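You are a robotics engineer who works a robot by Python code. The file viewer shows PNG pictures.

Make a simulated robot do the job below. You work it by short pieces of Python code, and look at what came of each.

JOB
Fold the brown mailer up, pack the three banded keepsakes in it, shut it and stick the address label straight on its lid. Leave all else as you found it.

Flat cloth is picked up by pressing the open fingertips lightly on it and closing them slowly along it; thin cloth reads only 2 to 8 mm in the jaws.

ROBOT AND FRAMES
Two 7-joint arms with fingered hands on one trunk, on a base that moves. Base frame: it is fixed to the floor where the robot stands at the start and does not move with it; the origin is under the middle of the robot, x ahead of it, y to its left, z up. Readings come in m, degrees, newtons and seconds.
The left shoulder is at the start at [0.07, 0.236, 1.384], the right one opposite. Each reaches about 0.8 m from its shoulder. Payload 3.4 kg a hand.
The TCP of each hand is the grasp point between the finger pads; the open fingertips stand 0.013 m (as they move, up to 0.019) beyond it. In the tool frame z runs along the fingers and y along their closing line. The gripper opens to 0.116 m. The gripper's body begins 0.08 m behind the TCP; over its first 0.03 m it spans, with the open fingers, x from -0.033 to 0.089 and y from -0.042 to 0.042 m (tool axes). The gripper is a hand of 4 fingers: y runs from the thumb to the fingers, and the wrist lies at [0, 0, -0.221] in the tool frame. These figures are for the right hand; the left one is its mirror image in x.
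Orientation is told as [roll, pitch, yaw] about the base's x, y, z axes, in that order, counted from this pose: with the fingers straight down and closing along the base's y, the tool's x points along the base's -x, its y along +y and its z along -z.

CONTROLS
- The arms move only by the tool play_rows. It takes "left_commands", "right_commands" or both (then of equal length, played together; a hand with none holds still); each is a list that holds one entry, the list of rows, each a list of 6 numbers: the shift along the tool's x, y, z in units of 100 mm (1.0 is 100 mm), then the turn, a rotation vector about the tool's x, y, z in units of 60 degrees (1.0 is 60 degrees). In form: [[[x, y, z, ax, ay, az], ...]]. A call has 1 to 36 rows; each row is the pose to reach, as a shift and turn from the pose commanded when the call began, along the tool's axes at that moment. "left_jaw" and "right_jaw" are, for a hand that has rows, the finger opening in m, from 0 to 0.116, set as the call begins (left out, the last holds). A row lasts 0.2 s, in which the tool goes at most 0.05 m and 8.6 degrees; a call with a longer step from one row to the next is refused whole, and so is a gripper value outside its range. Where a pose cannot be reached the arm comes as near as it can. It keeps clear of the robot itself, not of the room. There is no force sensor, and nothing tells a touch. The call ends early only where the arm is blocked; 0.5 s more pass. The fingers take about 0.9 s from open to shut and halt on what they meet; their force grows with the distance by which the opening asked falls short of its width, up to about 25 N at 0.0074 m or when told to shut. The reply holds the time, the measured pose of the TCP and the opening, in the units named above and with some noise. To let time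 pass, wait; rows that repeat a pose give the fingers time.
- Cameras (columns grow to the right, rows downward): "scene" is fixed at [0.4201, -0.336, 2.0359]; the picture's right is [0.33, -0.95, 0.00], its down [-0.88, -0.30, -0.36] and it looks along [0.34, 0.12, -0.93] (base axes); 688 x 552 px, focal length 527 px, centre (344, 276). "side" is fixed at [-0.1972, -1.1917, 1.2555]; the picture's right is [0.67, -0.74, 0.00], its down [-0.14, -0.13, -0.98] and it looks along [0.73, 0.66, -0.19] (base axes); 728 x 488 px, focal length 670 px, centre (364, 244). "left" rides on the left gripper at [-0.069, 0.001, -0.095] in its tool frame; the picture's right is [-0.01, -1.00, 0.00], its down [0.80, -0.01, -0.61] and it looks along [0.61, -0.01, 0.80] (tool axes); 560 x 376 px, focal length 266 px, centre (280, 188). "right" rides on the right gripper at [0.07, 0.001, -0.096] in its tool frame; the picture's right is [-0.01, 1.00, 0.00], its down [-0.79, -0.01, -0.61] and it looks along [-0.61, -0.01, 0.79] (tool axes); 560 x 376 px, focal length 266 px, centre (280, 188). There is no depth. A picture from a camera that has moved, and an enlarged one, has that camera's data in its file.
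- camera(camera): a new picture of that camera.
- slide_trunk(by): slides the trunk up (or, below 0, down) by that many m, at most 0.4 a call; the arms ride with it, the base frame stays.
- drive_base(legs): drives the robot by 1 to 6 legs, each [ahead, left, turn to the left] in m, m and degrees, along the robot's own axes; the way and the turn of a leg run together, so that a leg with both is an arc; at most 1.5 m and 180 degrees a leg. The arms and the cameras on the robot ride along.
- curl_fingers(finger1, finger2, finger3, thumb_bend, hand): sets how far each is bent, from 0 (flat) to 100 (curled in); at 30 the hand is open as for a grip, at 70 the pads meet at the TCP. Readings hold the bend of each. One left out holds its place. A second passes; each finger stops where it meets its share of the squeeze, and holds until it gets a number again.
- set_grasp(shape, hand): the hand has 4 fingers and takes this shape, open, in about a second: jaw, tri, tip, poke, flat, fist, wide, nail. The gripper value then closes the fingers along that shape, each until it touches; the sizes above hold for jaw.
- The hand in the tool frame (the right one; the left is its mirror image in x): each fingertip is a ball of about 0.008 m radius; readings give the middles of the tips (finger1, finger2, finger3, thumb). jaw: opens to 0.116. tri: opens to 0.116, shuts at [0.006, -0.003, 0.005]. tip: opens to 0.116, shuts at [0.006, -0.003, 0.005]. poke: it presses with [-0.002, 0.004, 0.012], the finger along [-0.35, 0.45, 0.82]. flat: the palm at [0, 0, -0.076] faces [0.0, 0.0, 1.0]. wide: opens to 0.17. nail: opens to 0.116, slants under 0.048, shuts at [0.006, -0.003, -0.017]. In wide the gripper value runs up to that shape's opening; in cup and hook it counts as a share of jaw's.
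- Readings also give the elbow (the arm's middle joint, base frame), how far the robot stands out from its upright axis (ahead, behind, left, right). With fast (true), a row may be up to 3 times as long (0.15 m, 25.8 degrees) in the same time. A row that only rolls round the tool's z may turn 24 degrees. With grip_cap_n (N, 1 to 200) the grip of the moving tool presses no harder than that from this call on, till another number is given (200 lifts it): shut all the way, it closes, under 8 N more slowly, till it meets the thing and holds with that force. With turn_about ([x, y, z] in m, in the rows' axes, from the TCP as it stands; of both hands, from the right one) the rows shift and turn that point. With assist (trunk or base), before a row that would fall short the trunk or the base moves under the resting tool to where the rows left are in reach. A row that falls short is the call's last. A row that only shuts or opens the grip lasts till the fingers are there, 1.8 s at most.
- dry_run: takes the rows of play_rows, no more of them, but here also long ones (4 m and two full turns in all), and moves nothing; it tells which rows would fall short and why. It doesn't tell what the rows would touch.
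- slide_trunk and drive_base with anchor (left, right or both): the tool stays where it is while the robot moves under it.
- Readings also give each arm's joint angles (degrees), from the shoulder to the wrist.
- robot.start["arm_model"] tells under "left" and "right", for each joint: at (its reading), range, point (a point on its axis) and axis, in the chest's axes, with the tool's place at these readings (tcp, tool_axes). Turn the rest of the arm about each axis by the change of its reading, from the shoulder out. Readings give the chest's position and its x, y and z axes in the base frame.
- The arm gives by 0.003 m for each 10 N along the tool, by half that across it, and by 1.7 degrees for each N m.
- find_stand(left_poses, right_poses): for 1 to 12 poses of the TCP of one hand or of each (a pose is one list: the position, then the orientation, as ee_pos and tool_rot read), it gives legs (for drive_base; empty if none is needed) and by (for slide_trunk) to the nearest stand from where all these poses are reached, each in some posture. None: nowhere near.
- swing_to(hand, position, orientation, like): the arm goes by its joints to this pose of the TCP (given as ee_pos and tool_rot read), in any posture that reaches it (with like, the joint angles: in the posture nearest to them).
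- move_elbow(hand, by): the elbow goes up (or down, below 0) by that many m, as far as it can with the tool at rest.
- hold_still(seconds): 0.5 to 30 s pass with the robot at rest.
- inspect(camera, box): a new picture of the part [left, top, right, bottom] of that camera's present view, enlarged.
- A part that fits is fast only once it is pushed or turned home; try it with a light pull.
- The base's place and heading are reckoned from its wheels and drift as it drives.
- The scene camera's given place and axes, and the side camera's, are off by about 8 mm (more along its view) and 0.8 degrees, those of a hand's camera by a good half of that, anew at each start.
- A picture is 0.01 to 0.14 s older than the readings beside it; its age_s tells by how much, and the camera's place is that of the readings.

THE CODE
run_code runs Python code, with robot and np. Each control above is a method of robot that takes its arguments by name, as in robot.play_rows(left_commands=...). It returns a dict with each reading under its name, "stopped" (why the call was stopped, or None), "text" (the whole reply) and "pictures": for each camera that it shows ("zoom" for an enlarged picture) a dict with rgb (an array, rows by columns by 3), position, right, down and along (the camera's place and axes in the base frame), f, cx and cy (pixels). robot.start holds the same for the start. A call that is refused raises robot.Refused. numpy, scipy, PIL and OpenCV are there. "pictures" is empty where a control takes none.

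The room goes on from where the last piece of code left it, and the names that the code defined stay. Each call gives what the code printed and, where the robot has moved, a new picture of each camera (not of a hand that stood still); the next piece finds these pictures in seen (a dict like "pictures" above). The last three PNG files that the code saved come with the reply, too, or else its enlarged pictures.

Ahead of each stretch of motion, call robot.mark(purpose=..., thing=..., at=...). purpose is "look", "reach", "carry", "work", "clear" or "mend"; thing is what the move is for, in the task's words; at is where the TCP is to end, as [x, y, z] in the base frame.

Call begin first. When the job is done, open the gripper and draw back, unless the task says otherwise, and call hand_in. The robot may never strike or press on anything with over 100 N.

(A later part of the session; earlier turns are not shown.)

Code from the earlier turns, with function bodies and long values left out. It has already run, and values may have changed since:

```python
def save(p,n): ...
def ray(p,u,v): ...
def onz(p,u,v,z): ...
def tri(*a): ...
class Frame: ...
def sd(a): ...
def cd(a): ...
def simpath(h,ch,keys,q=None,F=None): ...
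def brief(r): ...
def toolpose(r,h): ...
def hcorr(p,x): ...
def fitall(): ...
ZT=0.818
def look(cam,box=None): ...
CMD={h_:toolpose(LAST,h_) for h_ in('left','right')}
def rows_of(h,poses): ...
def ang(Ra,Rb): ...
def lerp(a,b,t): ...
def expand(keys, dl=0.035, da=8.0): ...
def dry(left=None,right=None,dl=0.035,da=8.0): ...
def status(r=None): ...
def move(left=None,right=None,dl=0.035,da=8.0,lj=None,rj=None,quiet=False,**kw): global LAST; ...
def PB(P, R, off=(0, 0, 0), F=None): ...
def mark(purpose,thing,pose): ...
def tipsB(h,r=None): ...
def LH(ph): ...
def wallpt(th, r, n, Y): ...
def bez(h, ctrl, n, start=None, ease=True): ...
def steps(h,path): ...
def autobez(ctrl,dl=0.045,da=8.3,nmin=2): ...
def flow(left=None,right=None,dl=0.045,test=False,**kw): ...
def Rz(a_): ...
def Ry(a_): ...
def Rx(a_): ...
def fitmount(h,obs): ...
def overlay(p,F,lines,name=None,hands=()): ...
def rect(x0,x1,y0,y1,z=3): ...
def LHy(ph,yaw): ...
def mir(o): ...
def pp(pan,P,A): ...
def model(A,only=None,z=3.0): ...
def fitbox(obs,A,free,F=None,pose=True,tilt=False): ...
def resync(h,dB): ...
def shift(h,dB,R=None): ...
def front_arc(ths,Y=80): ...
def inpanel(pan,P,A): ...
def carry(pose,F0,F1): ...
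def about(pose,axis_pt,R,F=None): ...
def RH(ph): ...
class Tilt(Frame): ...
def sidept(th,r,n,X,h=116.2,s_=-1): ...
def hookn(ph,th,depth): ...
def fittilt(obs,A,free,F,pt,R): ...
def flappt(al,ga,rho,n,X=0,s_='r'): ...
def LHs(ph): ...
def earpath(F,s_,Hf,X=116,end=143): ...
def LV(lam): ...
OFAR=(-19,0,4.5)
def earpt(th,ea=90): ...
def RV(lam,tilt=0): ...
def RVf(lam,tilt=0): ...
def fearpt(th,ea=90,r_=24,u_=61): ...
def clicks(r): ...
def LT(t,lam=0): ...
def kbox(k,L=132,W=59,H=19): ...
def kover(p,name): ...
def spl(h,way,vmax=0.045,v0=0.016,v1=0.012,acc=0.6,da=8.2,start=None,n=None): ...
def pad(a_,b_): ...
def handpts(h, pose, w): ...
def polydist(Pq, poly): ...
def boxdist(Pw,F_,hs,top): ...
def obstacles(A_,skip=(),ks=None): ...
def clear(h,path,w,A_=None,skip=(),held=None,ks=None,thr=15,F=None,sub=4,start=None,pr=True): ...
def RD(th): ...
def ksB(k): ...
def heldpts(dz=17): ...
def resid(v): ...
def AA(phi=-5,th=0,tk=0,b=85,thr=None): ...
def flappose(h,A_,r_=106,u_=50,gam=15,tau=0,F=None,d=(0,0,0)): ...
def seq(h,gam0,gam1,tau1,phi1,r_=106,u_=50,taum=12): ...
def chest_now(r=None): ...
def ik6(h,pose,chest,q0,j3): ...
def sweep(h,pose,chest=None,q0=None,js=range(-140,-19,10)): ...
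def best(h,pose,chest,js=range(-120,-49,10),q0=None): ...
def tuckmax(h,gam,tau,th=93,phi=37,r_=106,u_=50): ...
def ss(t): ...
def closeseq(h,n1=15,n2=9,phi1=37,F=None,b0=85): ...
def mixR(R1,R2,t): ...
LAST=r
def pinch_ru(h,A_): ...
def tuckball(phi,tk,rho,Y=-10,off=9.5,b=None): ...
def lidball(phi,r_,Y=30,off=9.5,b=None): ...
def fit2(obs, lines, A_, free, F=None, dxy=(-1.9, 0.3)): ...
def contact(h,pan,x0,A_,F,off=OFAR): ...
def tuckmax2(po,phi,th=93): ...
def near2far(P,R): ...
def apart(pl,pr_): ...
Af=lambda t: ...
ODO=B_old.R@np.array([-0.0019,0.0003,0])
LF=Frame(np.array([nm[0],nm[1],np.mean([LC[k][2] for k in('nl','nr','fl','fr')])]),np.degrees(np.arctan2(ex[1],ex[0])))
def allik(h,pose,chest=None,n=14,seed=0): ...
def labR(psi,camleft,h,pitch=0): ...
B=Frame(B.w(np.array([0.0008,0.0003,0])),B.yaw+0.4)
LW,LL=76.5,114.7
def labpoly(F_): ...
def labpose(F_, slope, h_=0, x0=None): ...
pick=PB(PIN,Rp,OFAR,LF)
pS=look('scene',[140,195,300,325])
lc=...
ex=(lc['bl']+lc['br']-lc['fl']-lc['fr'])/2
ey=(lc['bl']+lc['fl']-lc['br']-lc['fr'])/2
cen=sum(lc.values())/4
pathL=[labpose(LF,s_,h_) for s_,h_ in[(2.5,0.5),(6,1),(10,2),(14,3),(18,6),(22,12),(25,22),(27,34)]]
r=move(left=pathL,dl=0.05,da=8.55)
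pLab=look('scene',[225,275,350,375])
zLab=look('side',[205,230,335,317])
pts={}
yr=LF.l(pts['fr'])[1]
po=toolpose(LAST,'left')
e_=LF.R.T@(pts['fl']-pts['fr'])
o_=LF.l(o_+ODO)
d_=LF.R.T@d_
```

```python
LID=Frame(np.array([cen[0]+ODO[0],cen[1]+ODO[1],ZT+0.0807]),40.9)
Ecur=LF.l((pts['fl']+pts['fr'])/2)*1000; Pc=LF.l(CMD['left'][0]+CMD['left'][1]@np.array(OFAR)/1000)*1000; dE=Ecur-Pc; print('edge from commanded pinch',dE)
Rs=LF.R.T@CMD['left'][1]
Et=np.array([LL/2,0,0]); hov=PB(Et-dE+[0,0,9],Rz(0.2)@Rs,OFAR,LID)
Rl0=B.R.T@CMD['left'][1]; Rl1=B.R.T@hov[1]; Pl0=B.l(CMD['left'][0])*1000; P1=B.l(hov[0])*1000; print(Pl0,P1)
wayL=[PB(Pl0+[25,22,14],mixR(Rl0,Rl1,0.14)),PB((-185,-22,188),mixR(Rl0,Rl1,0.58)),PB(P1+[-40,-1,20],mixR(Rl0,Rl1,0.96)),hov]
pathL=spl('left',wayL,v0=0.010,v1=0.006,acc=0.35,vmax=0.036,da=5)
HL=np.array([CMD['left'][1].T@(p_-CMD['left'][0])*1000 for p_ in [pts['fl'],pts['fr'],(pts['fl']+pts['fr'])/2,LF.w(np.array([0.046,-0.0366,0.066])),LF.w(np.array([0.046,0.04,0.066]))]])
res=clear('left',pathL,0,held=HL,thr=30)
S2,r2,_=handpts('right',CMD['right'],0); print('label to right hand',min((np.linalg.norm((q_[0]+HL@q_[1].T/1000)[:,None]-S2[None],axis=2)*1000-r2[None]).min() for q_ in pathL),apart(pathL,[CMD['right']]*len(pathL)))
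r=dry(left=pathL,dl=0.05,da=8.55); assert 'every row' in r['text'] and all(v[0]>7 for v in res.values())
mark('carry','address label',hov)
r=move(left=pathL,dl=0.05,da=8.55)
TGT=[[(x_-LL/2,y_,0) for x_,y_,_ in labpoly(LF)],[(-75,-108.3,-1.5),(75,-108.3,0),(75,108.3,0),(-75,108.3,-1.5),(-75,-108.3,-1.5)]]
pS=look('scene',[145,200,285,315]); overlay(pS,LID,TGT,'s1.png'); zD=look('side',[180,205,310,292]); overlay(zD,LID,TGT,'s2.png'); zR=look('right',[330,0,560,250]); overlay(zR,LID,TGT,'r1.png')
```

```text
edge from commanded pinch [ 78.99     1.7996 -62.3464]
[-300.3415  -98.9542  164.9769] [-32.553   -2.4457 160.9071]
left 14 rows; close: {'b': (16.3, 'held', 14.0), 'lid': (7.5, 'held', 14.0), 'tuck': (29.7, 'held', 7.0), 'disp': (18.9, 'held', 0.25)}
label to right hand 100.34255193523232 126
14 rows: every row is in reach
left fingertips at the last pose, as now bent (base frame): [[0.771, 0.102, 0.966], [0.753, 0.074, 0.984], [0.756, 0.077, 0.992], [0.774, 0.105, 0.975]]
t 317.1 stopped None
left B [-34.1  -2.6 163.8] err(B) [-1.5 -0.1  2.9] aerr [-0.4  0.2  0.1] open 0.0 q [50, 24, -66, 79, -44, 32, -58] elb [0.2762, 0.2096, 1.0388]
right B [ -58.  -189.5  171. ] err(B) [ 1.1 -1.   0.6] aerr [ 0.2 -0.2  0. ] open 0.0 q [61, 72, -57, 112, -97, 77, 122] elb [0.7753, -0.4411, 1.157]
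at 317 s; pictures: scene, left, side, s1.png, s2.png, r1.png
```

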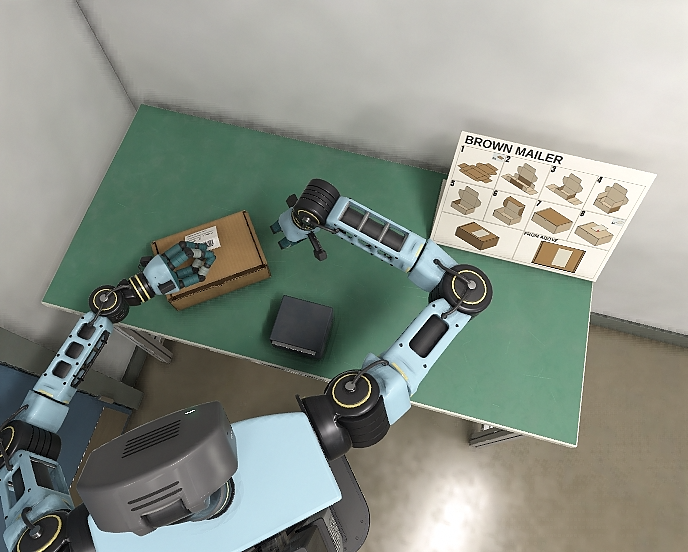

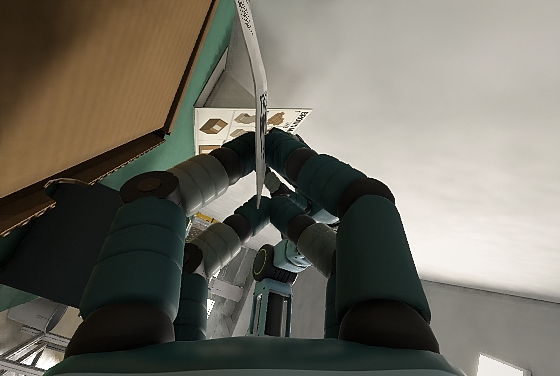

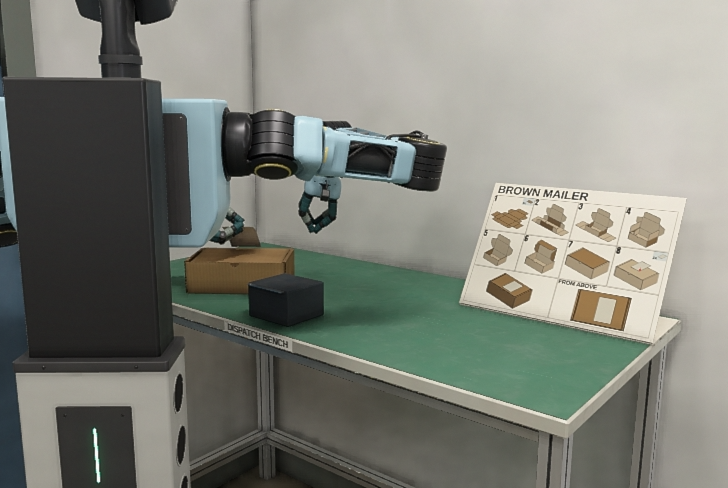

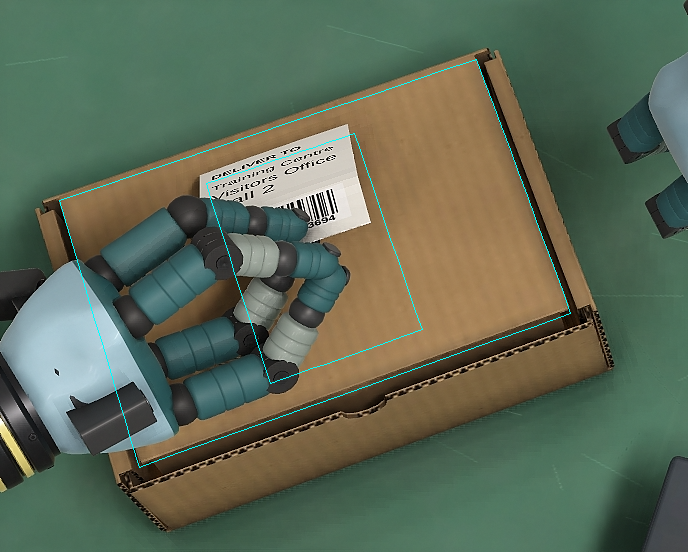

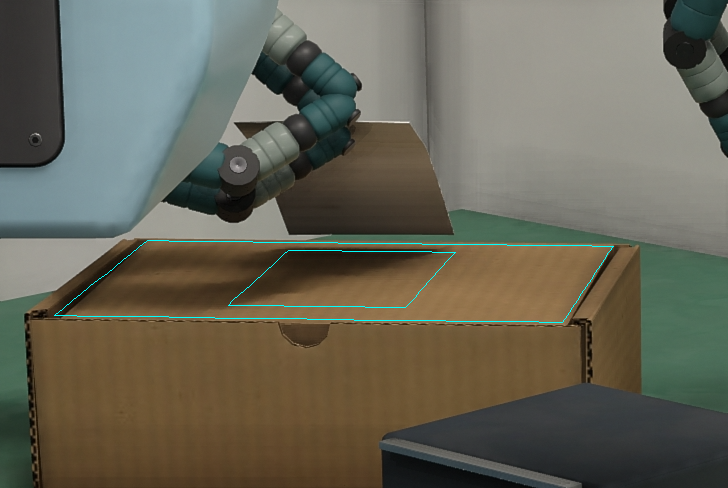

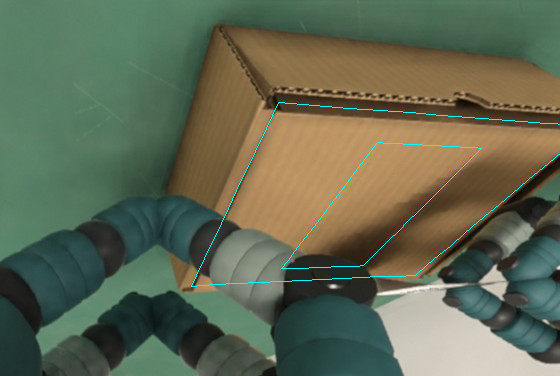

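```python
e2={}
for k,(a_,b_) in {'fl':((199,174),(289,234)),'fr':((348,124),(454,235))}.items():
    X_,e_=tri((pS,*a_),(zD,*b_)); e2[k]=LID.l(X_+ODO)*1000; print(k,np.round(e2[k],1),e_)
v_=e2['fl']-e2['fr']; dyaw=np.degrees(np.arctan2(-v_[0],v_[1])); Em=(e2['fl']+e2['fr'])/2; print('mid',Em,'yaw',dyaw)
Pc=LID.l(CMD['left'][0]+CMD['left'][1]@np.array(OFAR)/1000)*1000; Rs=LID.R.T@CMD['left'][1]
po=toolpose(LAST,'left'); Pm=LID.l(po[0]+po[1]@np.array(OFAR)/1000)*1000; print('pinch cmd',Pc,'meas',Pm)
corr_=np.array([LL/2,0,0])-Em
touch=Pc+corr_                       # commanded pinch when the edge meets the lid
def laypose(dz,ds):
    # pinch dz lower than at first touch, hand rolled ds further; far edge stays put
    k0=26.7*np.array([cd(34.8),-sd(34.8)]); k1=26.7*np.array([cd(34.8+ds),-sd(34.8+ds)]); hk0=48.0; hk1=hk0-dz+(k1[1]-k0[1])
    dx=(k0[0]+np.sqrt(74.4**2-hk0**2))-(k1[0]+np.sqrt(74.4**2-hk1**2))
    return PB(touch+[dx,0,-dz],Rz(-dyaw)@Ry(ds)@Rs,OFAR,LID),hk1
layL=[PB(Pc+corr_*[0.8,0.8,0.5],Rz(-0.8*dyaw)@Rs,OFAR,LID)]+[laypose(dz,ds)[0] for dz,ds in[(0,0),(5,1.2),(10,2.5),(14.5,4),(17,5)]]
hk=laypose(17,5)[1]; slope=np.degrees(np.arcsin(hk/74.4)); print('kink height',hk,'slope',slope)
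act=(layL[-1][0]+po[0]-CMD['left'][0],layL[-1][1]); clear('left',[act],0,start=act,thr=15); clear('left',[act],14,start=act,thr=15)
Rpin=RV(14,24)
def tipoff(side): return (19,side*6.0,4.5)
low=1 if (Rpin@np.array([0,1,0]))[2]<0 else -1; OPIN=tipoff(low); print('low finger',low)
xc=LL/2-7; pinP=np.array([xc+8*sd(slope),0,7*np.tan(np.radians(slope))+8*cd(slope)]); print('pin ball',pinP)
Rr0=LID.R.T@CMD['right'][1]; Pr0=LID.l(CMD['right'][0]+CMD['right'][1]@np.array(OPIN)/1000)*1000; print(Pr0)
wayR=[PB((10,-110,72),mixR(Rr0,Rpin,0.55),OPIN,LID),PB(pinP+[6,-22,32],mixR(Rr0,Rpin,0.97),OPIN,LID),PB(pinP+[1,-1,9],Rpin,OPIN,LID)]
pathR=spl('right',wayR,v0=0.016,v1=0.008,vmax=0.04)
pathL=layL+[layL[-1]]*(len(pathR)-len(layL))
print(len(pathR),len(pathL),steps('left',pathL),steps('right',pathR),'apart',apart(pathL+[layL[-1]],pathR+[PB(pinP,Rpin,OPIN,LID)]))
clear('right',pathR,0,thr=20)
r=dry(left=pathL,right=pathR,dl=0.05,da=8.55); print(best('right',pathR[-1],chest_now(),js=range(-90,-39,10)))
```

```text
fl [58.2 39.1  6.9] [0.0004, 0.0004]
fr [ 57.4 -37.3   7.6] [0.0002, 0.0002]
mid [57.8189  0.8935  7.2758] yaw -0.5795232316188537
pinch cmd [-21.64    -1.7996  71.3464] meas [-23.1771  -1.9481  74.183 ]
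kink height 29.14712328092601 slope 23.06420621141253
left 1 rows; close: {'lid': (5.0, 'prox', 0.25), 'tuck': (8.7, 'prox', 1.0)}
left 1 rows; close: {'lid': (2.3, 'prox', 1.0), 'tuck': (5.3, 'prox', 1.0)}
low finger -1
pin ball [53.4841  0.     10.3411]
[ -82.1313 -195.5689   78.6939]
9 9 (np.float64(0.0059), np.float64(1.5)) (np.float64(0.038), np.float64(3.0)) apart 18
right 9 rows; close: {'b': (16.4, 'dist', 9.0), 'lid': (8.6, 'dist', 9.0)}
9 rows: every row is in reach
left fingertips at the last pose, as now bent (base frame): [[0.763, 0.094, 0.942], [0.747, 0.067, 0.963], [0.75, 0.07, 0.971], [0.767, 0.098, 0.95]]
right fingertips at the last pose, as now bent (base frame): [[0.822, 0.163, 0.924], [0.853, 0.184, 0.932], [0.859, 0.177, 0.929], [0.828, 0.156, 0.921]]
(np.float64(45.0), [72, 26, -70, 62, -99, 67, 127], [0.77, -0.22, 1.12])
at 317 s; pictures: scene, side
```

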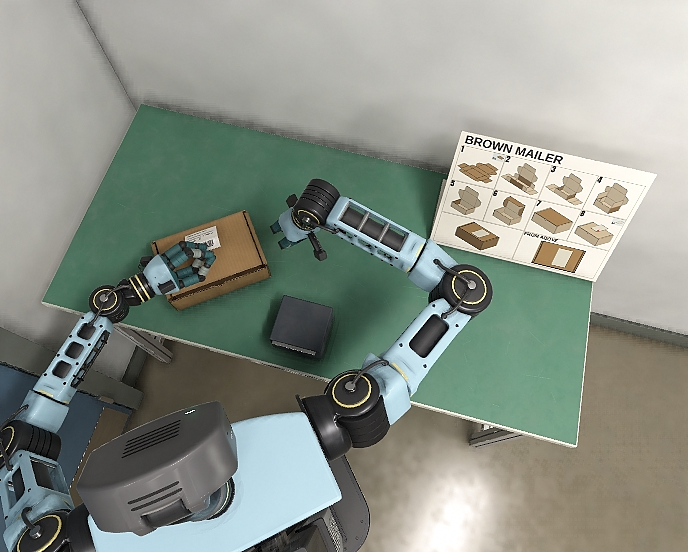

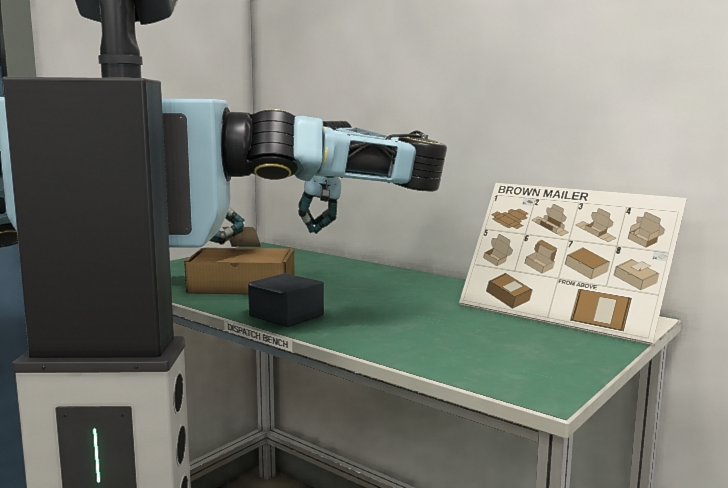

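```python
Rpin=Rz(18)@RV(14,25)
wayR=[PB((15,-112,72),mixR(Rr0,Rpin,0.55),OPIN,LID),PB(pinP+[8,-22,32],mixR(Rr0,Rpin,0.97),OPIN,LID),PB(pinP+[1,-1,9],Rpin,OPIN,LID)]
pathR=spl('right',wayR,v0=0.016,v1=0.008,vmax=0.04)
pathL=layL+[layL[-1]]*(len(pathR)-len(layL))
ap=apart(pathL+[layL[-1]],pathR+[PB(pinP,Rpin,OPIN,LID)]); print(ap,np.round(Rpin.T,2)); clear('right',pathR,0,thr=20)
r=dry(left=pathL,right=pathR,dl=0.05,da=8.55); assert 'every row' in r['text'] and ap>20
mark('carry','address label',pathL[-1])
r=move(left=pathL,right=pathR,dl=0.05,da=8.55)
pS=look('scene',[145,200,285,315]); overlay(pS,LID,TGT,'s1.png'); zD=look('side',[180,205,310,292]); overlay(zD,LID,TGT,'s2.png'); zR=look('right'); overlay(zR,LID,TGT,'r1.png')
```

```text
38 [[-0.95 -0.2  -0.22]
 [-0.28  0.86  0.42]
 [ 0.1   0.46 -0.88]]
right 9 rows; close: {'b': (16.0, 'dist', 9.0), 'lid': (8.6, 'dist', 9.0)}
9 rows: every row is in reach
left fingertips at the last pose, as now bent (base frame): [[0.763, 0.094, 0.942], [0.747, 0.067, 0.963], [0.75, 0.07, 0.971], [0.767, 0.098, 0.95]]
right fingertips at the last pose, as now bent (base frame): [[0.82, 0.16, 0.924], [0.844, 0.189, 0.932], [0.851, 0.185, 0.929], [0.828, 0.156, 0.921]]
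t 320.2 stopped None
left B [-43.5  -3.9 138.6] err(B) [-1.1 -0.3  0.5] aerr [-0.5 -0.1  0.1] open 0.0 q [48, 24, -68, 79, -43, 32, -57] elb [0.2686, 0.2068, 1.0315]
right B [ 76.6   6.6 109.7] err(B) [-0.3  0.2 -1. ] aerr [ 0.1 -0.   0. ] open 0.0 q [71, 20, -63, 50, -95, 74, 102] elb [0.7553, -0.1997, 1.1212]
at 320 s; pictures: scene, right, left, side, s1.png, s2.png, r1.png
```

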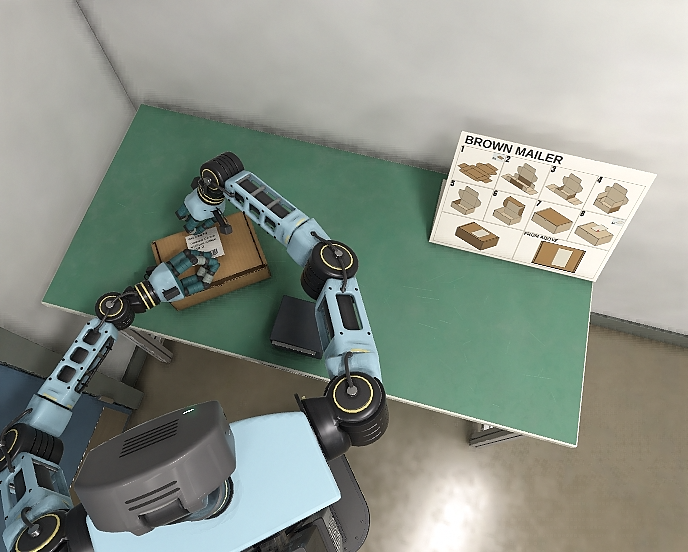

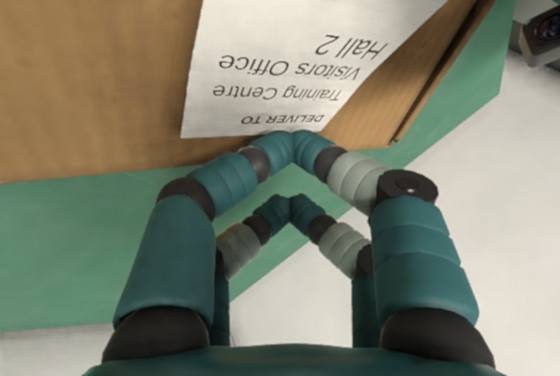

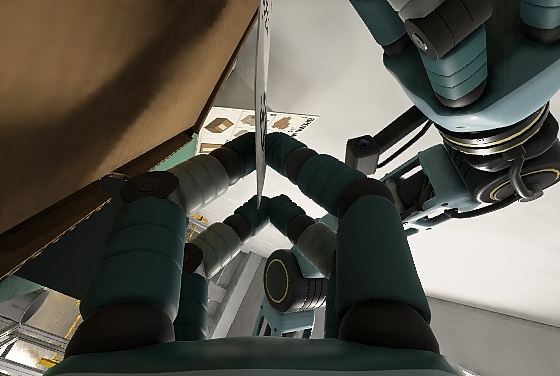

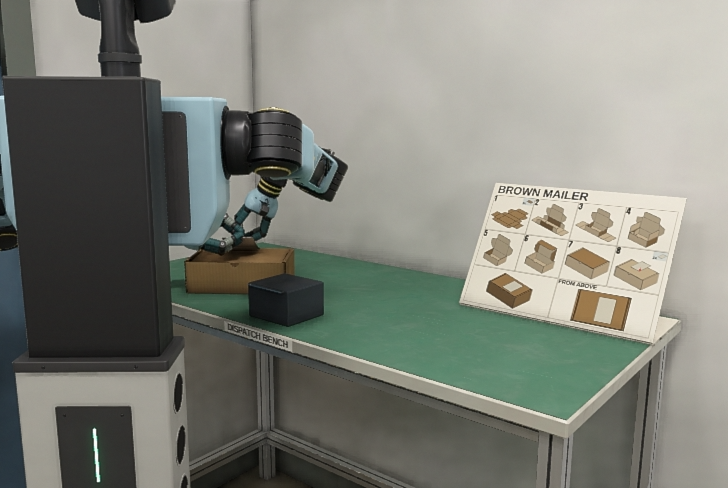

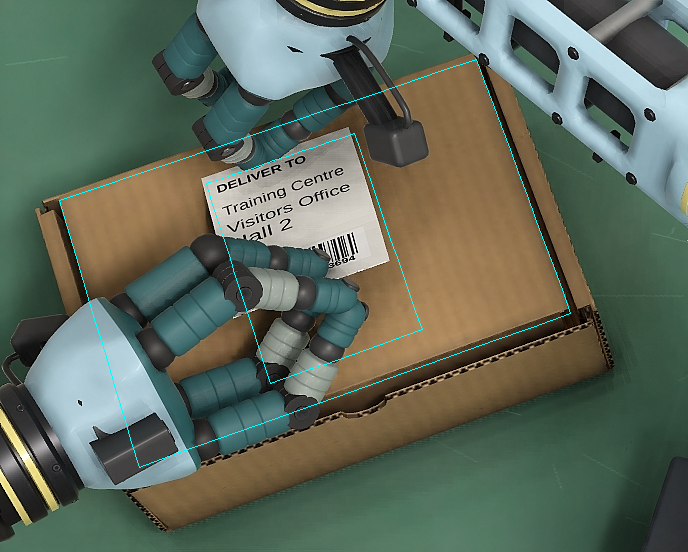

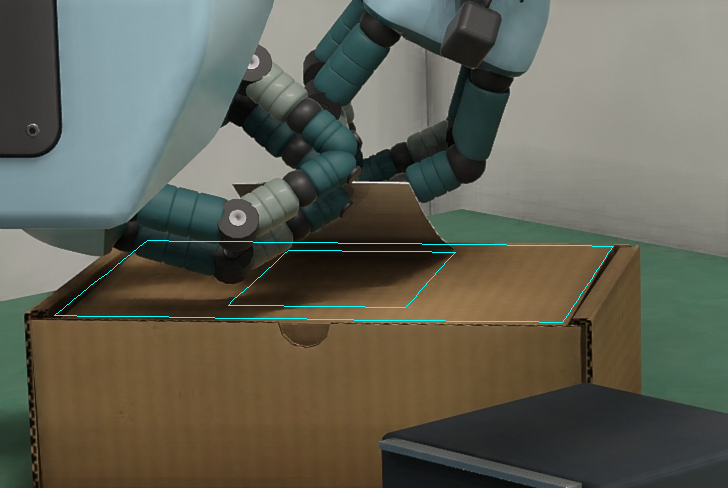

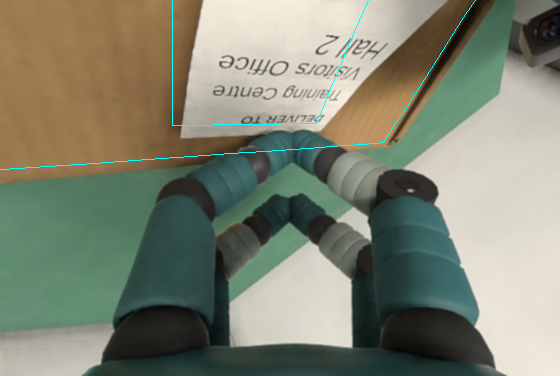

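```python
fl_=LID.l(onz(pS,202,178,ZT+0.081)+ODO)*1000; fr_=LID.l(onz(pS,349,127,ZT+0.081)+ODO)*1000; v_=fl_-fr_; print(fl_,fr_,'yaw',np.degrees(np.arctan2(-v_[0],v_[1])))
pin=PB((pinP[0]-0.5,0,5.0),Rpin,OPIN,LID)
mark('work','address label',pin)
r=move(right=[PB((pinP[0],0,13),Rpin,OPIN,LID),PB((pinP[0]-0.3,0,8),Rpin,OPIN,LID),pin],dl=0.05,da=8.55)
Pc=LID.l(CMD['left'][0])*1000; Rs=LID.R.T@CMD['left'][1]
wayL=[PB(Pc+[-10,0,4],Rs,F=LID),PB(Pc+[-34,2,8],Rs,F=LID),PB(Pc+[-80,40,30],Rs,F=LID),PB(Pc+[-135,125,55],Ry(-10)@Rs,F=LID)]
pathL=[PB(Pc+[0,0,2.5],Rs,F=LID)]; pathL+=spl('left',wayL,start=pathL[0],v0=0.008,v1=0.014,acc=0.5,vmax=0.04)
res=clear('left',pathL,16,thr=15); r=dry(left=pathL,dl=0.05,da=8.55); assert 'every row' in r['text'] and all(v[0]>0.5 for v in res.values())
mark('clear','address label',pathL[-1])
r=move(left=pathL,dl=0.05,da=8.55,lj=0.016)
pS=look('scene',[145,200,285,315]); overlay(pS,LID,TGT,'s1.png'); zD=look('side',[180,205,310,292]); save(zD,'s2.png')
```

```text
[59.1878 39.5033  0.3   ] [ 59.7365 -36.7203   0.3   ] yaw 0.41246711448085277
t 321.1 stopped None
left B [-43.5  -4.2 138.5] err(B) [-1.1 -0.7  0.4] aerr [-0.5 -0.1  0.1] open 0.0 q [48, 24, -68, 79, -43, 32, -57] elb [0.2686, 0.2068, 1.0315]
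right B [ 74.    7.3 100.8] err(B) [-1.4 -0.2  4.4] aerr [ 0.2  0.  -0. ] open 0.0 q [70, 20, -63, 49, -95, 73, 101] elb [0.7531, -0.1993, 1.1185]
left 9 rows; close: {'f': (9.7, 'prox', 2.75), 'lid': (-0.3, 'prox', 0.25), 'tuck': (2.7, 'prox', 2.0)}
9 rows: every row is in reach
left fingertips at the last pose, as now bent (base frame): [[0.581, 0.102, 0.999], [0.562, 0.073, 1.014], [0.565, 0.075, 1.023], [0.583, 0.105, 1.008]]
Traceback (most recent call last):
  File "code214", line 9, in <module>
    res=clear('left',pathL,16,thr=15); r=dry(left=pathL,dl=0.05,da=8.55); assert 'every row' in r['text'] and all(v[0]>0.5 for v in res.values())
                                                                                 ^^^^^^^^^^^^^^^^^^^^^^^^^^^^^^^^^^^^^^^^^^^^^^^^^^^^^^^^^^^^^^^^
AssertionError
at 321 s; pictures: scene, right, side
```

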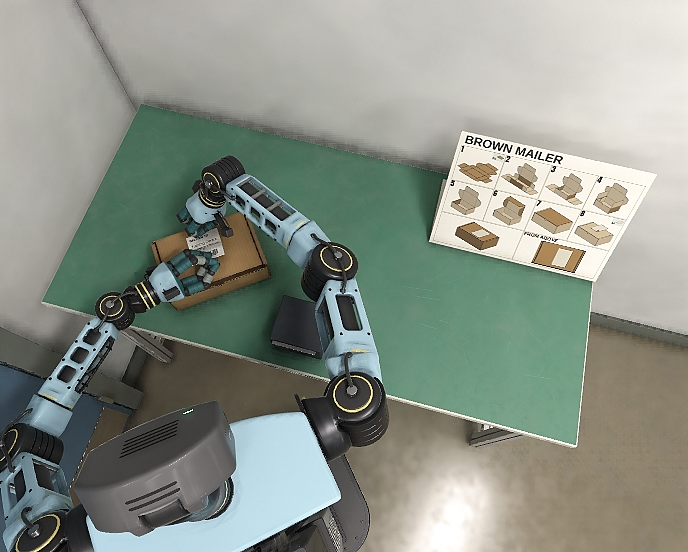

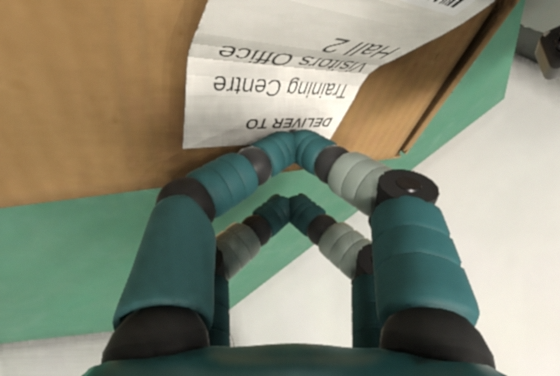

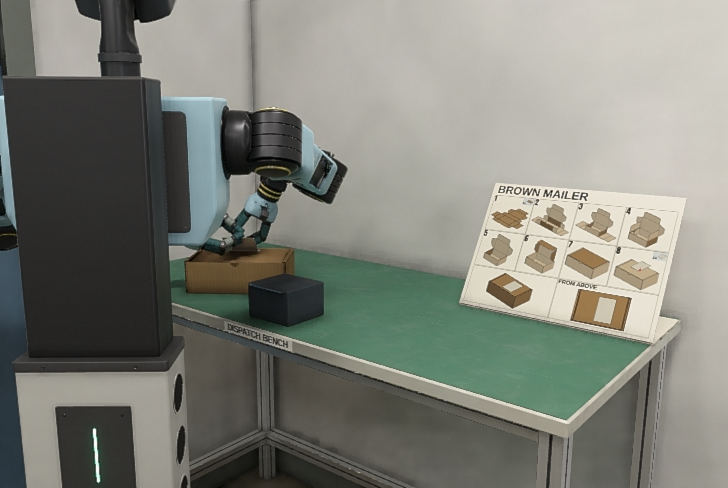

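```python
wayL=[PB(Pc+[-10,0,6],Rs,F=LID),PB(Pc+[-34,2,10],Rs,F=LID),PB(Pc+[-80,40,32],Rs,F=LID),PB(Pc+[-135,125,55],Ry(-10)@Rs,F=LID)]
pathL=[PB(Pc+[0,0,3.5],Rs,F=LID)]; pathL+=spl('left',wayL,start=pathL[0],v0=0.008,v1=0.014,acc=0.5,vmax=0.04)
res=clear('left',pathL,12,thr=15); r=dry(left=pathL,dl=0.05,da=8.55); assert 'every row' in r['text'] and all(v[0]>0.3 for v in res.values())
mark('clear','address label',pathL[-1])
r=move(left=pathL,dl=0.05,da=8.55,lj=0.012)
pS=look('scene',[145,200,285,315]); overlay(pS,LID,TGT,'s1.png'); zD=look('side',[180,205,310,292]); save(zD,'s2.png')
```

```text
left 9 rows; close: {'f': (12.6, 'prox', 2.75), 'lid': (0.7, 'prox', 0.25), 'tuck': (5.2, 'prox', 0.25)}
9 rows: every row is in reach
left fingertips at the last pose, as now bent (base frame): [[0.581, 0.102, 0.999], [0.562, 0.073, 1.014], [0.565, 0.075, 1.023], [0.583, 0.105, 1.008]]
t 323.6 stopped None
left B [-179.3  121.7  192.3] err(B) [-1.3  1.  -0.8] aerr [-0.2 -0.   0.2] open 0.0135 q [27, 63, -53, 122, -33, 27, -70] elb [0.0824, 0.2248, 1.0775]
right B [74.7  7.  99.1] err(B) [-0.7 -0.4  2.7] aerr [0.1 0.1 0. ] open 0.0 q [70, 20, -63, 49, -95, 74, 101] elb [0.7505, -0.2, 1.1149]
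at 324 s; pictures: scene, left, side, s1.png, s2.png
```

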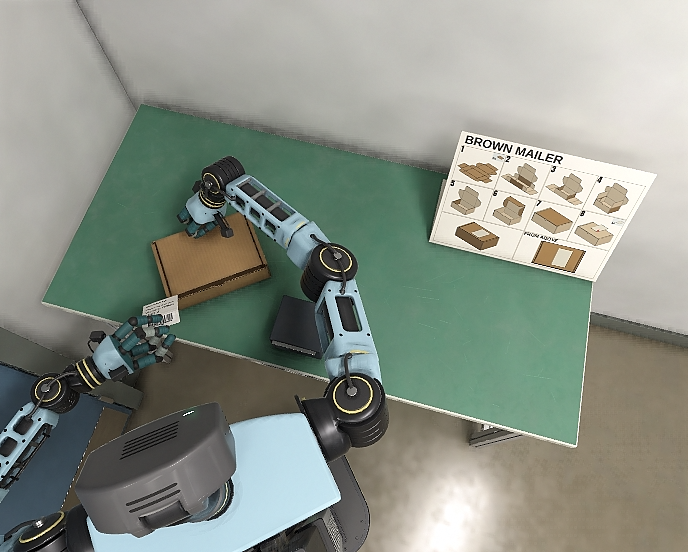

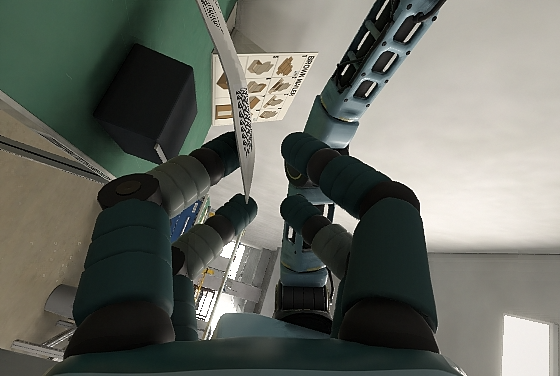

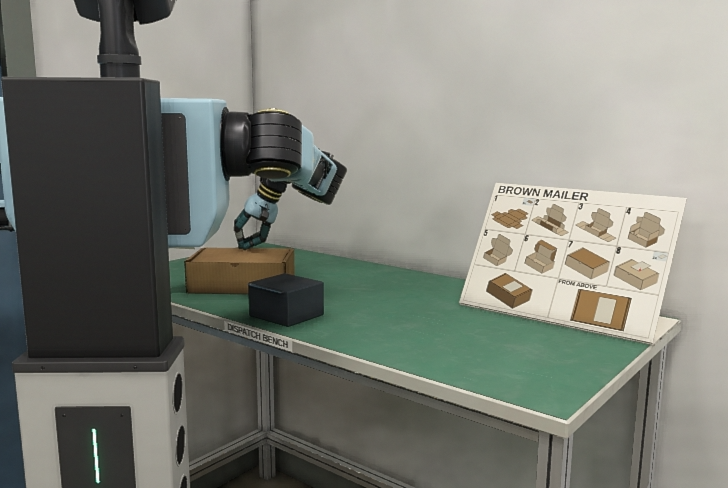

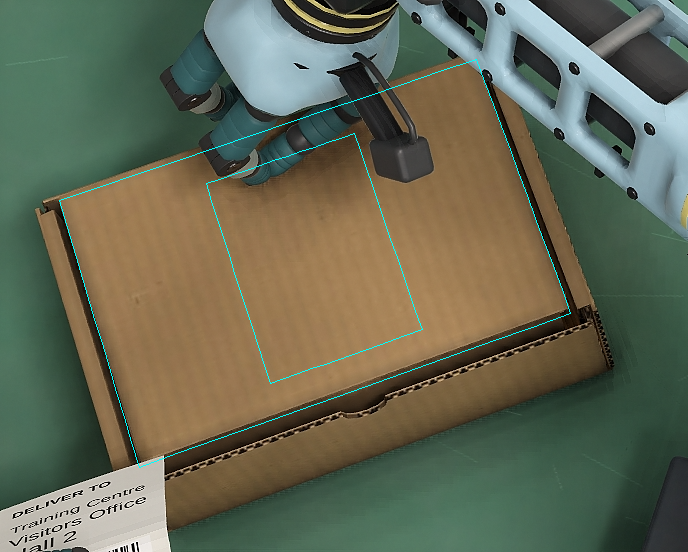

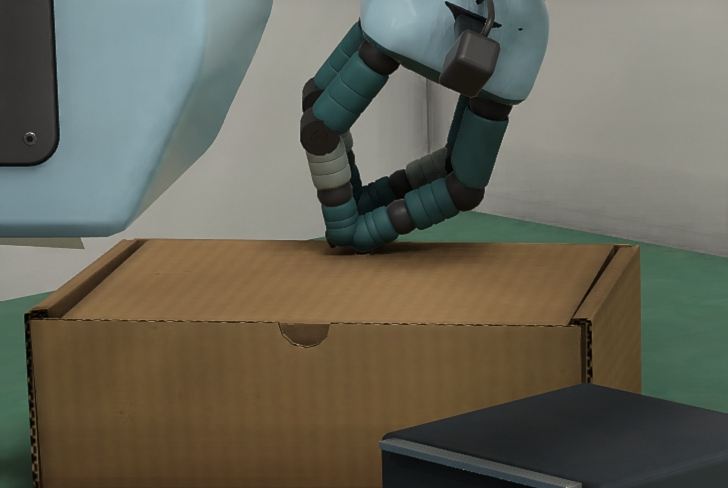

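```python
z1=look('scene',[120,280,200,350]); save(z1,'s1.png')
z2=look('left',[180,0,340,240]); save(z2,'l1.png')
z3=look('right'); overlay(z3,LID,TGT,'r1.png')
print(LAST['left_fingertips'])
```

```text
[[-0.019, 0.0144, 0.0036], [0.0192, 0.0149, 0.0044], [0.0188, -0.014, 0.0041], [-0.0187, -0.0146, 0.0036]]
at 324 s; pictures: s1.png, l1.png, r1.png
```

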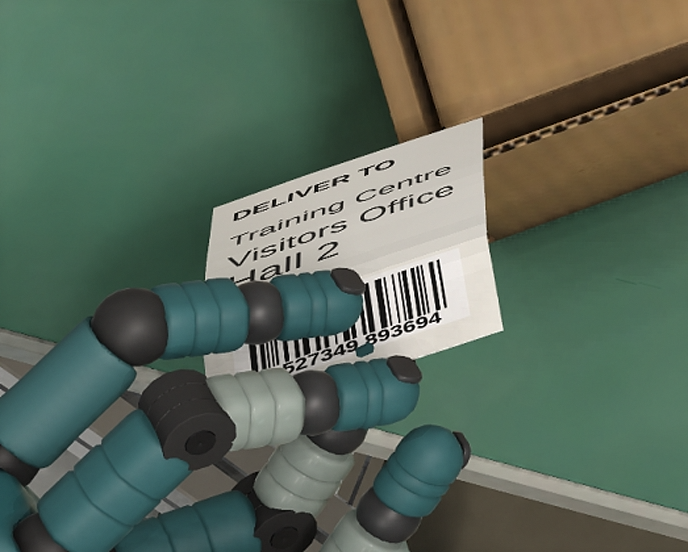

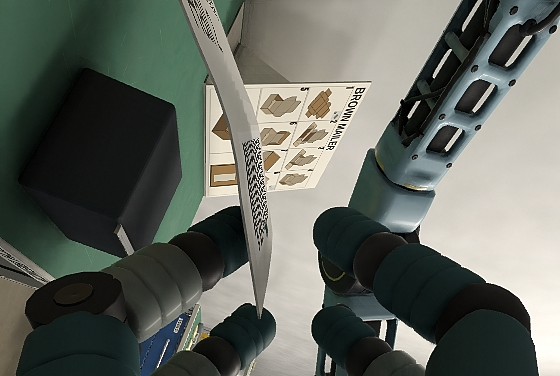

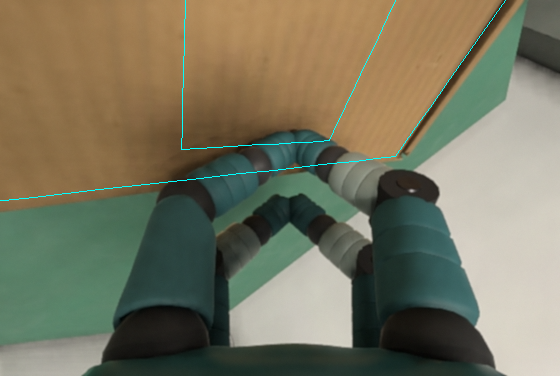

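```python
hov2=PB(LID.l(hov[0]+hov[1]@np.array(OFAR)/1000)*1000+[-0.5,-0.9,2],Rz(0.3)@LID.R.T@hov[1],OFAR,LID)
Rl0=LID.R.T@CMD['left'][1]; Rl1=LID.R.T@hov2[1]; Pl0=LID.l(CMD['left'][0])*1000; P1=LID.l(hov2[0])*1000
wayL=[PB(Pl0+[40,-55,2],mixR(Rl0,Rl1,0.4),F=LID),PB(P1+[-35,10,17],mixR(Rl0,Rl1,0.9),F=LID),hov2]
pathL=spl('left',wayL,v0=0.008,v1=0.006,acc=0.35,vmax=0.034,da=5)
side_=PB((45,-85,48),Rpin,OPIN,LID)
pathR=spl('right',[PB((53,-8,26),Rpin,OPIN,LID),side_],v0=0.014,v1=0.012,n=5); pathR+=[side_]*(len(pathL)-len(pathR))
res=clear('left',pathL,0,held=HL,thr=30); print(apart(pathL,pathR))
S2,r2,_=handpts('right',side_,0); print('label to right hand',(np.linalg.norm((hov2[0]+HL@hov2[1].T/1000)[:,None]-S2[None],axis=2)*1000-r2[None]).min())
r=dry(left=pathL,right=pathR,dl=0.05,da=8.55); assert 'every row' in r['text'] and all(v[0]>7 for v in res.values())
mark('mend','address label',hov2)
r=move(left=pathL,right=pathR,dl=0.05,da=8.55,lj=0.0)
pS=look('scene',[145,200,285,315]); overlay(pS,LID,TGT,'s1.png'); zD=look('side',[180,205,310,292]); overlay(zD,LID,TGT,'s2.png'); zR=look('right'); overlay(zR,LID,TGT,'r1.png')
```

```text
left 11 rows; close: {'b': (17.7, 'held', 11.0), 'lid': (9.5, 'held', 11.0)}
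59
label to right hand 38.9739554453661
11 rows: every row is in reach
left fingertips at the last pose, as now bent (base frame): [[0.768, 0.099, 0.96], [0.751, 0.069, 0.977], [0.759, 0.079, 1.002], [0.778, 0.107, 0.986]]
right fingertips at the last pose, as now bent (base frame): [[0.868, 0.091, 0.953], [0.892, 0.12, 0.96], [0.899, 0.115, 0.957], [0.875, 0.087, 0.95]]
t 326.2 stopped None
left B [-33.7  -4.3 165.5] err(B) [-0.7 -0.9  2.6] aerr [-0.4 -0.1 -0. ] open 0.0018 q [50, 24, -66, 80, -44, 32, -58] elb [0.2763, 0.2124, 1.0378]
right B [ 67.8 -78.7 140.5] err(B) [-0.  -1.1  1.1] aerr [ 0.1 -0.  -0.1] open 0.0 q [70, 33, -60, 59, -91, 80, 98] elb [0.7806, -0.2588, 1.1268]
at 326 s; pictures: scene, right, left, side, s1.png, s2.png, r1.png
```

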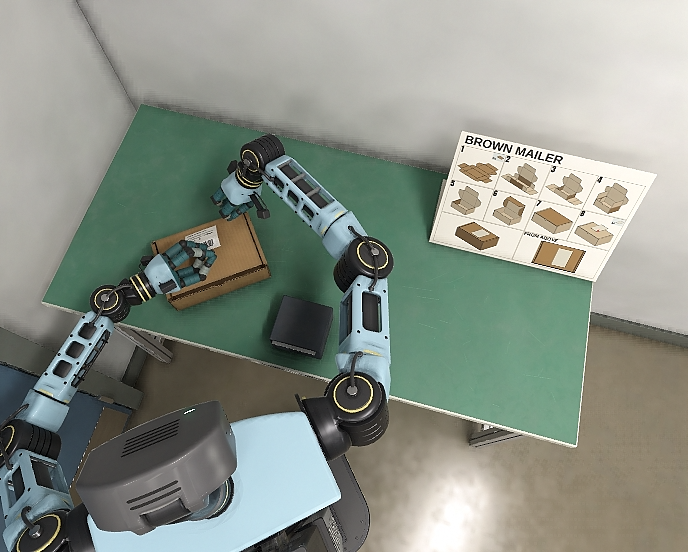

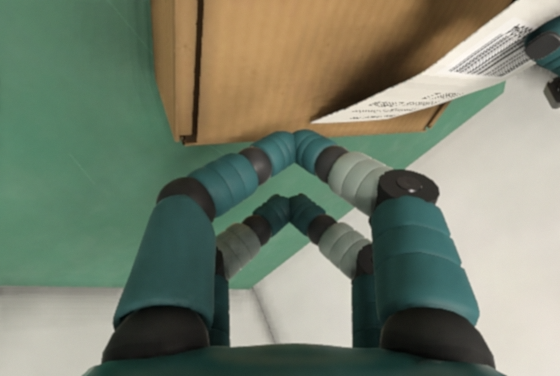

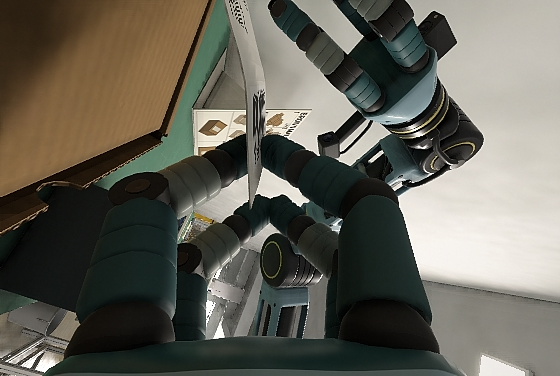

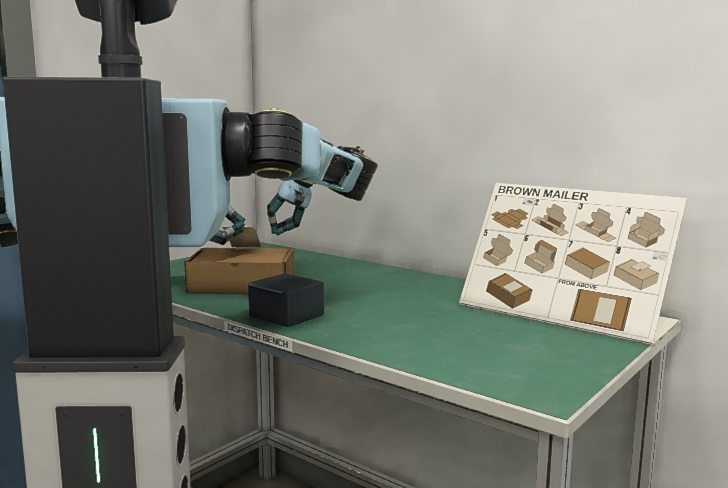

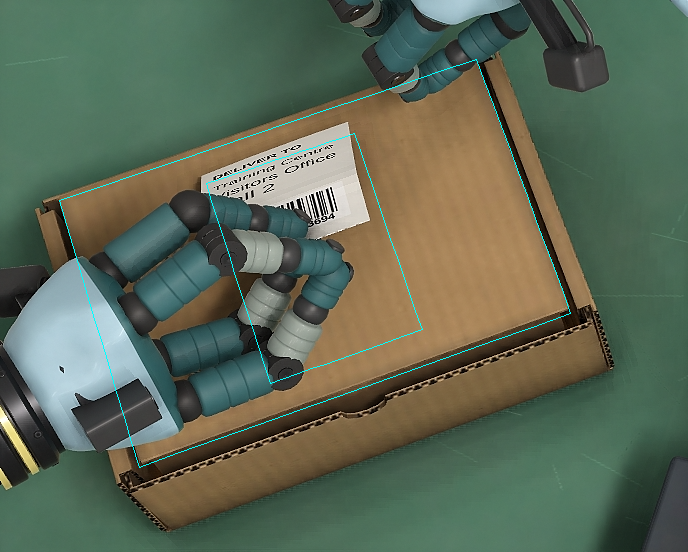

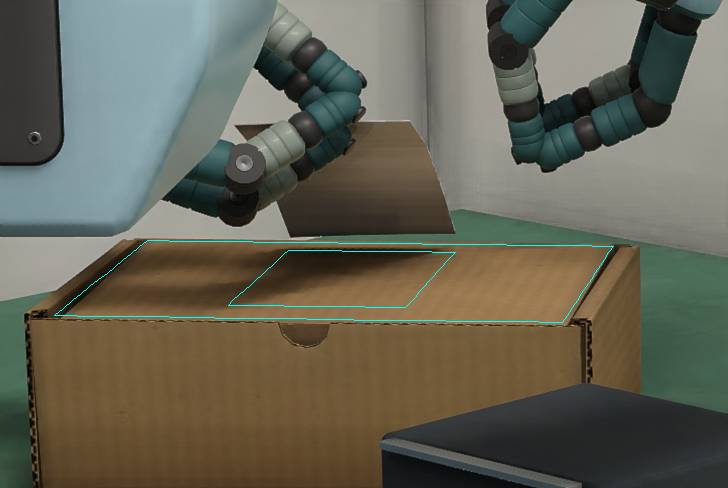

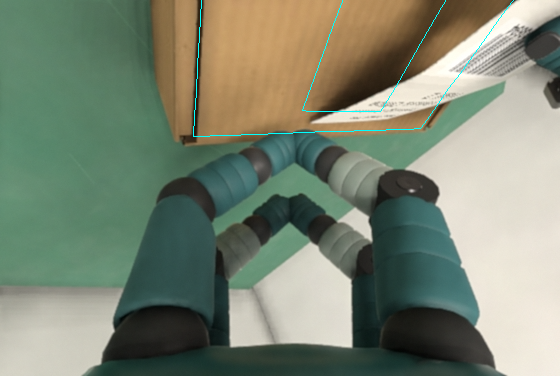

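```python
e2={}
for k,(a_,b_) in {'fl':((201,175),(290,236)),'fr':((347,122),(455,233))}.items():
    X_,e_=tri((pS,*a_),(zD,*b_)); e2[k]=LID.l(X_+ODO)*1000; print(k,np.round(e2[k],1),e_)
v_=e2['fl']-e2['fr']; dyaw=np.degrees(np.arctan2(-v_[0],v_[1])); droll=np.degrees(np.arctan2(v_[2],v_[1])); Em=(e2['fl']+e2['fr'])/2; print('mid',Em,'yaw',dyaw,'roll',droll)
Pc=LID.l(CMD['left'][0]+CMD['left'][1]@np.array(OFAR)/1000)*1000; Rs0=LID.R.T@CMD['left'][1]
po=toolpose(LAST,'left'); Pm=LID.l(po[0]+po[1]@np.array(OFAR)/1000)*1000; print('pinch cmd',Pc,'meas',Pm)
Rc=Rz(-dyaw)@Rx(-droll); touch=np.array([LL/2-1.5,0,0])-Rc@(Em-Pc); Rs=Rx(-droll)@Rs0; print('touch',touch)
layL=[PB(Pc+(touch-Pc)*[0.8,0.8,0.5],mixR(Rs0,Rc@Rs0,0.8),OFAR,LID)]+[laypose(dz,ds)[0] for dz,ds in[(0,0),(5,1.2),(10,2.5),(14.5,4),(17.5,6)]]
Pe=LID.l(layL[-1][0]+layL[-1][1]@np.array(OFAR)/1000)*1000; print('end',Pe)
Re=LID.R.T@layL[-1][1]
slack=[PB(Pe+[dx,0,dz],Ry(ds)@Re,OFAR,LID) for dx,dz,ds in[(0.5,0,0.5),(2.5,-0.3,1.5),(6,-0.7,3),(9,-1,4),(9,-1,4)]]
XP=27
wayR=[PB((38,-35,46),Rpin,OPIN,LID),PB((XP+4,-3,30),Rpin,OPIN,LID)]
pr_=spl('right',wayR,v0=0.014,v1=0.012,n=4)
pathR=[CMD['right']]*(len(layL)-len(pr_))+pr_+[PB((XP+dx,0,z_),Rpin,OPIN,LID) for dx,z_ in[(2.5,21),(1.2,14),(0.3,8),(0,3.5),(0,1.5)]]
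pathL=layL+slack
print(len(pathL),len(pathR),steps('left',pathL),steps('right',pathR),'apart',apart(pathL,pathR))
clear('left',pathL,0,thr=15); clear('right',pathR,0,thr=12)
r=dry(left=pathL,right=pathR,dl=0.05,da=8.55)
```

```text
fl [57.8 38.5  6.1] [0.0003, 0.0003]
fr [ 58.3 -37.4   8.4] [0.0004, 0.0004]
mid [58.0436  0.5403  7.226 ] yaw 0.41635126007606554 roll -1.701415760678307
pinch cmd [-22.14    -2.6996  73.3464] meas [-22.7922  -3.6522  75.978 ]
touch [-24.3693  -4.6189  65.9951]
end [-34.6222  -4.6189  48.4951]
11 11 (np.float64(0.0059), np.float64(2.0)) (np.float64(0.0296), np.float64(0.0)) apart 5
left 11 rows; close: {'lid': (5.1, 'prox', 6.0), 'tuck': (8.4, 'prox', 6.0)}
right 11 rows; close: {'b': (3.1, 'dist', 11.0), 'lid': (-9.8, 'dist', 11.0)}
11 rows: every row is in reach
left fingertips at the last pose, as now bent (base frame): [[0.766, 0.098, 0.941], [0.754, 0.071, 0.966], [0.758, 0.075, 0.973], [0.771, 0.101, 0.949]]
right fingertips at the last pose, as now bent (base frame): [[0.798, 0.144, 0.907], [0.822, 0.172, 0.914], [0.829, 0.168, 0.911], [0.805, 0.139, 0.904]]
at 326 s; pictures: scene, side
```

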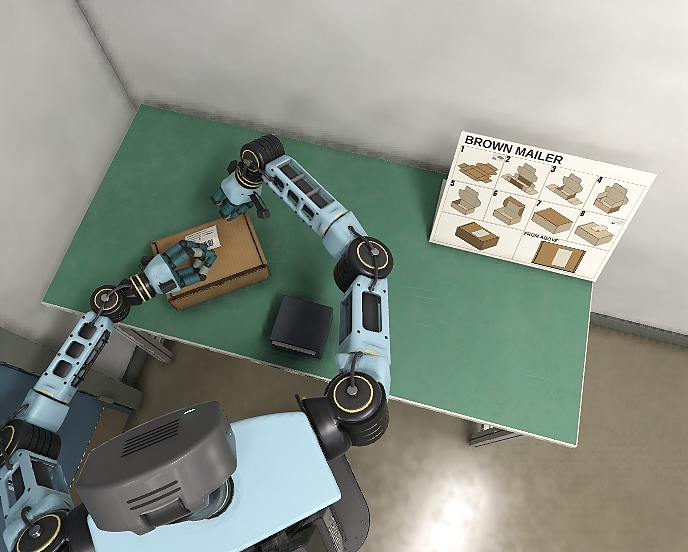

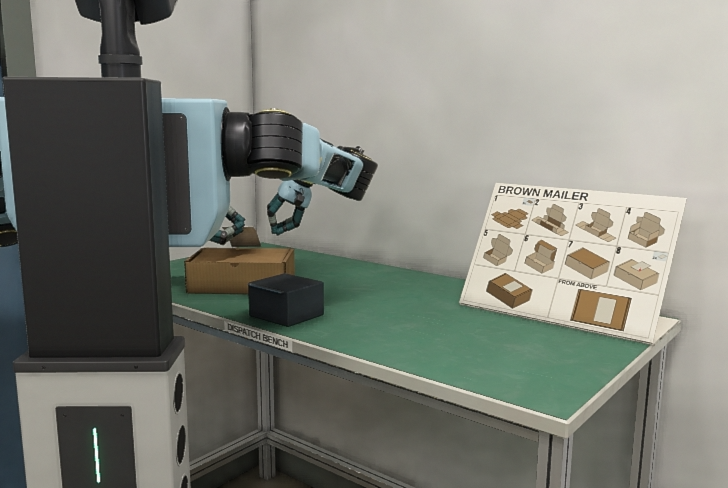

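```python
def apart2(a_,b_,wl=14):
    S1,r1,N1=handpts('left',a_,wl); S2,r2,N2=handpts('right',b_,0); D_=np.linalg.norm(S1[:,None]-S2[None],axis=2)*1000-r1[:,None]-r2[None]; i_,j_=np.unravel_index(D_.argmin(),D_.shape); return round(D_.min()),N1[i_],N2[j_]
for ln in(10,14):
    for tl in(25,32,38):
        for yw in(0,18,35):
            R_=Rz(yw)@RV(ln,tl); q1=PB((XP,0,7),R_,OPIN,LID); q2=PB((XP+2.5,0,21),R_,OPIN,LID)
            S,rad,N=handpts('right',q1,0); Sl=(S-LID.o)@LID.R*1000; kn=min(Sl[i_,2]-rad[i_] for i_ in range(len(N)) if N[i_]=='prox')
            print(ln,tl,yw,apart2(slack[-1],q1),apart2(slack[0],q2),'far pair up',round((R_@[-38,0,0])[2],1),'knuckle',round(kn,1))
```

```text
10 25 0 (-4, 'dist', 'cam') (10, 'dist', 'cam') far pair up 6.0 knuckle 15.0
10 25 18 (5, 'dist', 'prox') (16, 'dist', 'prox') far pair up 6.0 knuckle 15.0
10 25 35 (2, 'dist', 'prox') (11, 'dist', 'prox') far pair up 6.0 knuckle 15.0
10 32 0 (4, 'dist', 'cam') (14, 'dist', 'cam') far pair up 5.6 knuckle 9.3
10 32 18 (8, 'dist', 'prox') (18, 'dist', 'prox') far pair up 5.6 knuckle 9.3
10 32 35 (5, 'dist', 'prox') (15, 'dist', 'prox') far pair up 5.6 knuckle 9.3
10 38 0 (12, 'dist', 'prox') (18, 'dist', 'cam') far pair up 5.2 knuckle 4.3
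10 38 18 (10, 'dist', 'prox') (20, 'dist', 'prox') far pair up 5.2 knuckle 4.3
10 38 35 (8, 'dist', 'prox') (19, 'dist', 'prox') far pair up 5.2 knuckle 4.3
14 25 0 (-7, 'dist', 'cam') (3, 'dist', 'cam') far pair up 8.3 knuckle 14.5
14 25 18 (2, 'dist', 'prox') (13, 'dist', 'prox') far pair up 8.3 knuckle 14.5
14 25 35 (0, 'dist', 'prox') (9, 'dist', 'prox') far pair up 8.3 knuckle 14.5
14 32 0 (1, 'dist', 'cam') (7, 'dist', 'cam') far pair up 7.8 knuckle 8.9
14 32 18 (5, 'dist', 'prox') (16, 'dist', 'prox') far pair up 7.8 knuckle 8.9
14 32 35 (3, 'dist', 'prox') (13, 'dist', 'prox') far pair up 7.8 knuckle 8.9
14 38 0 (8, 'dist', 'prox') (12, 'dist', 'cam') far pair up 7.2 knuckle 3.9
14 38 18 (8, 'dist', 'prox') (18, 'dist', 'prox') far pair up 7.2 knuckle 3.9
14 38 35 (6, 'dist', 'prox') (17, 'dist', 'prox') far pair up 7.2 knuckle 3.9
at 326 s; pictures: none, as the robot has not moved
```

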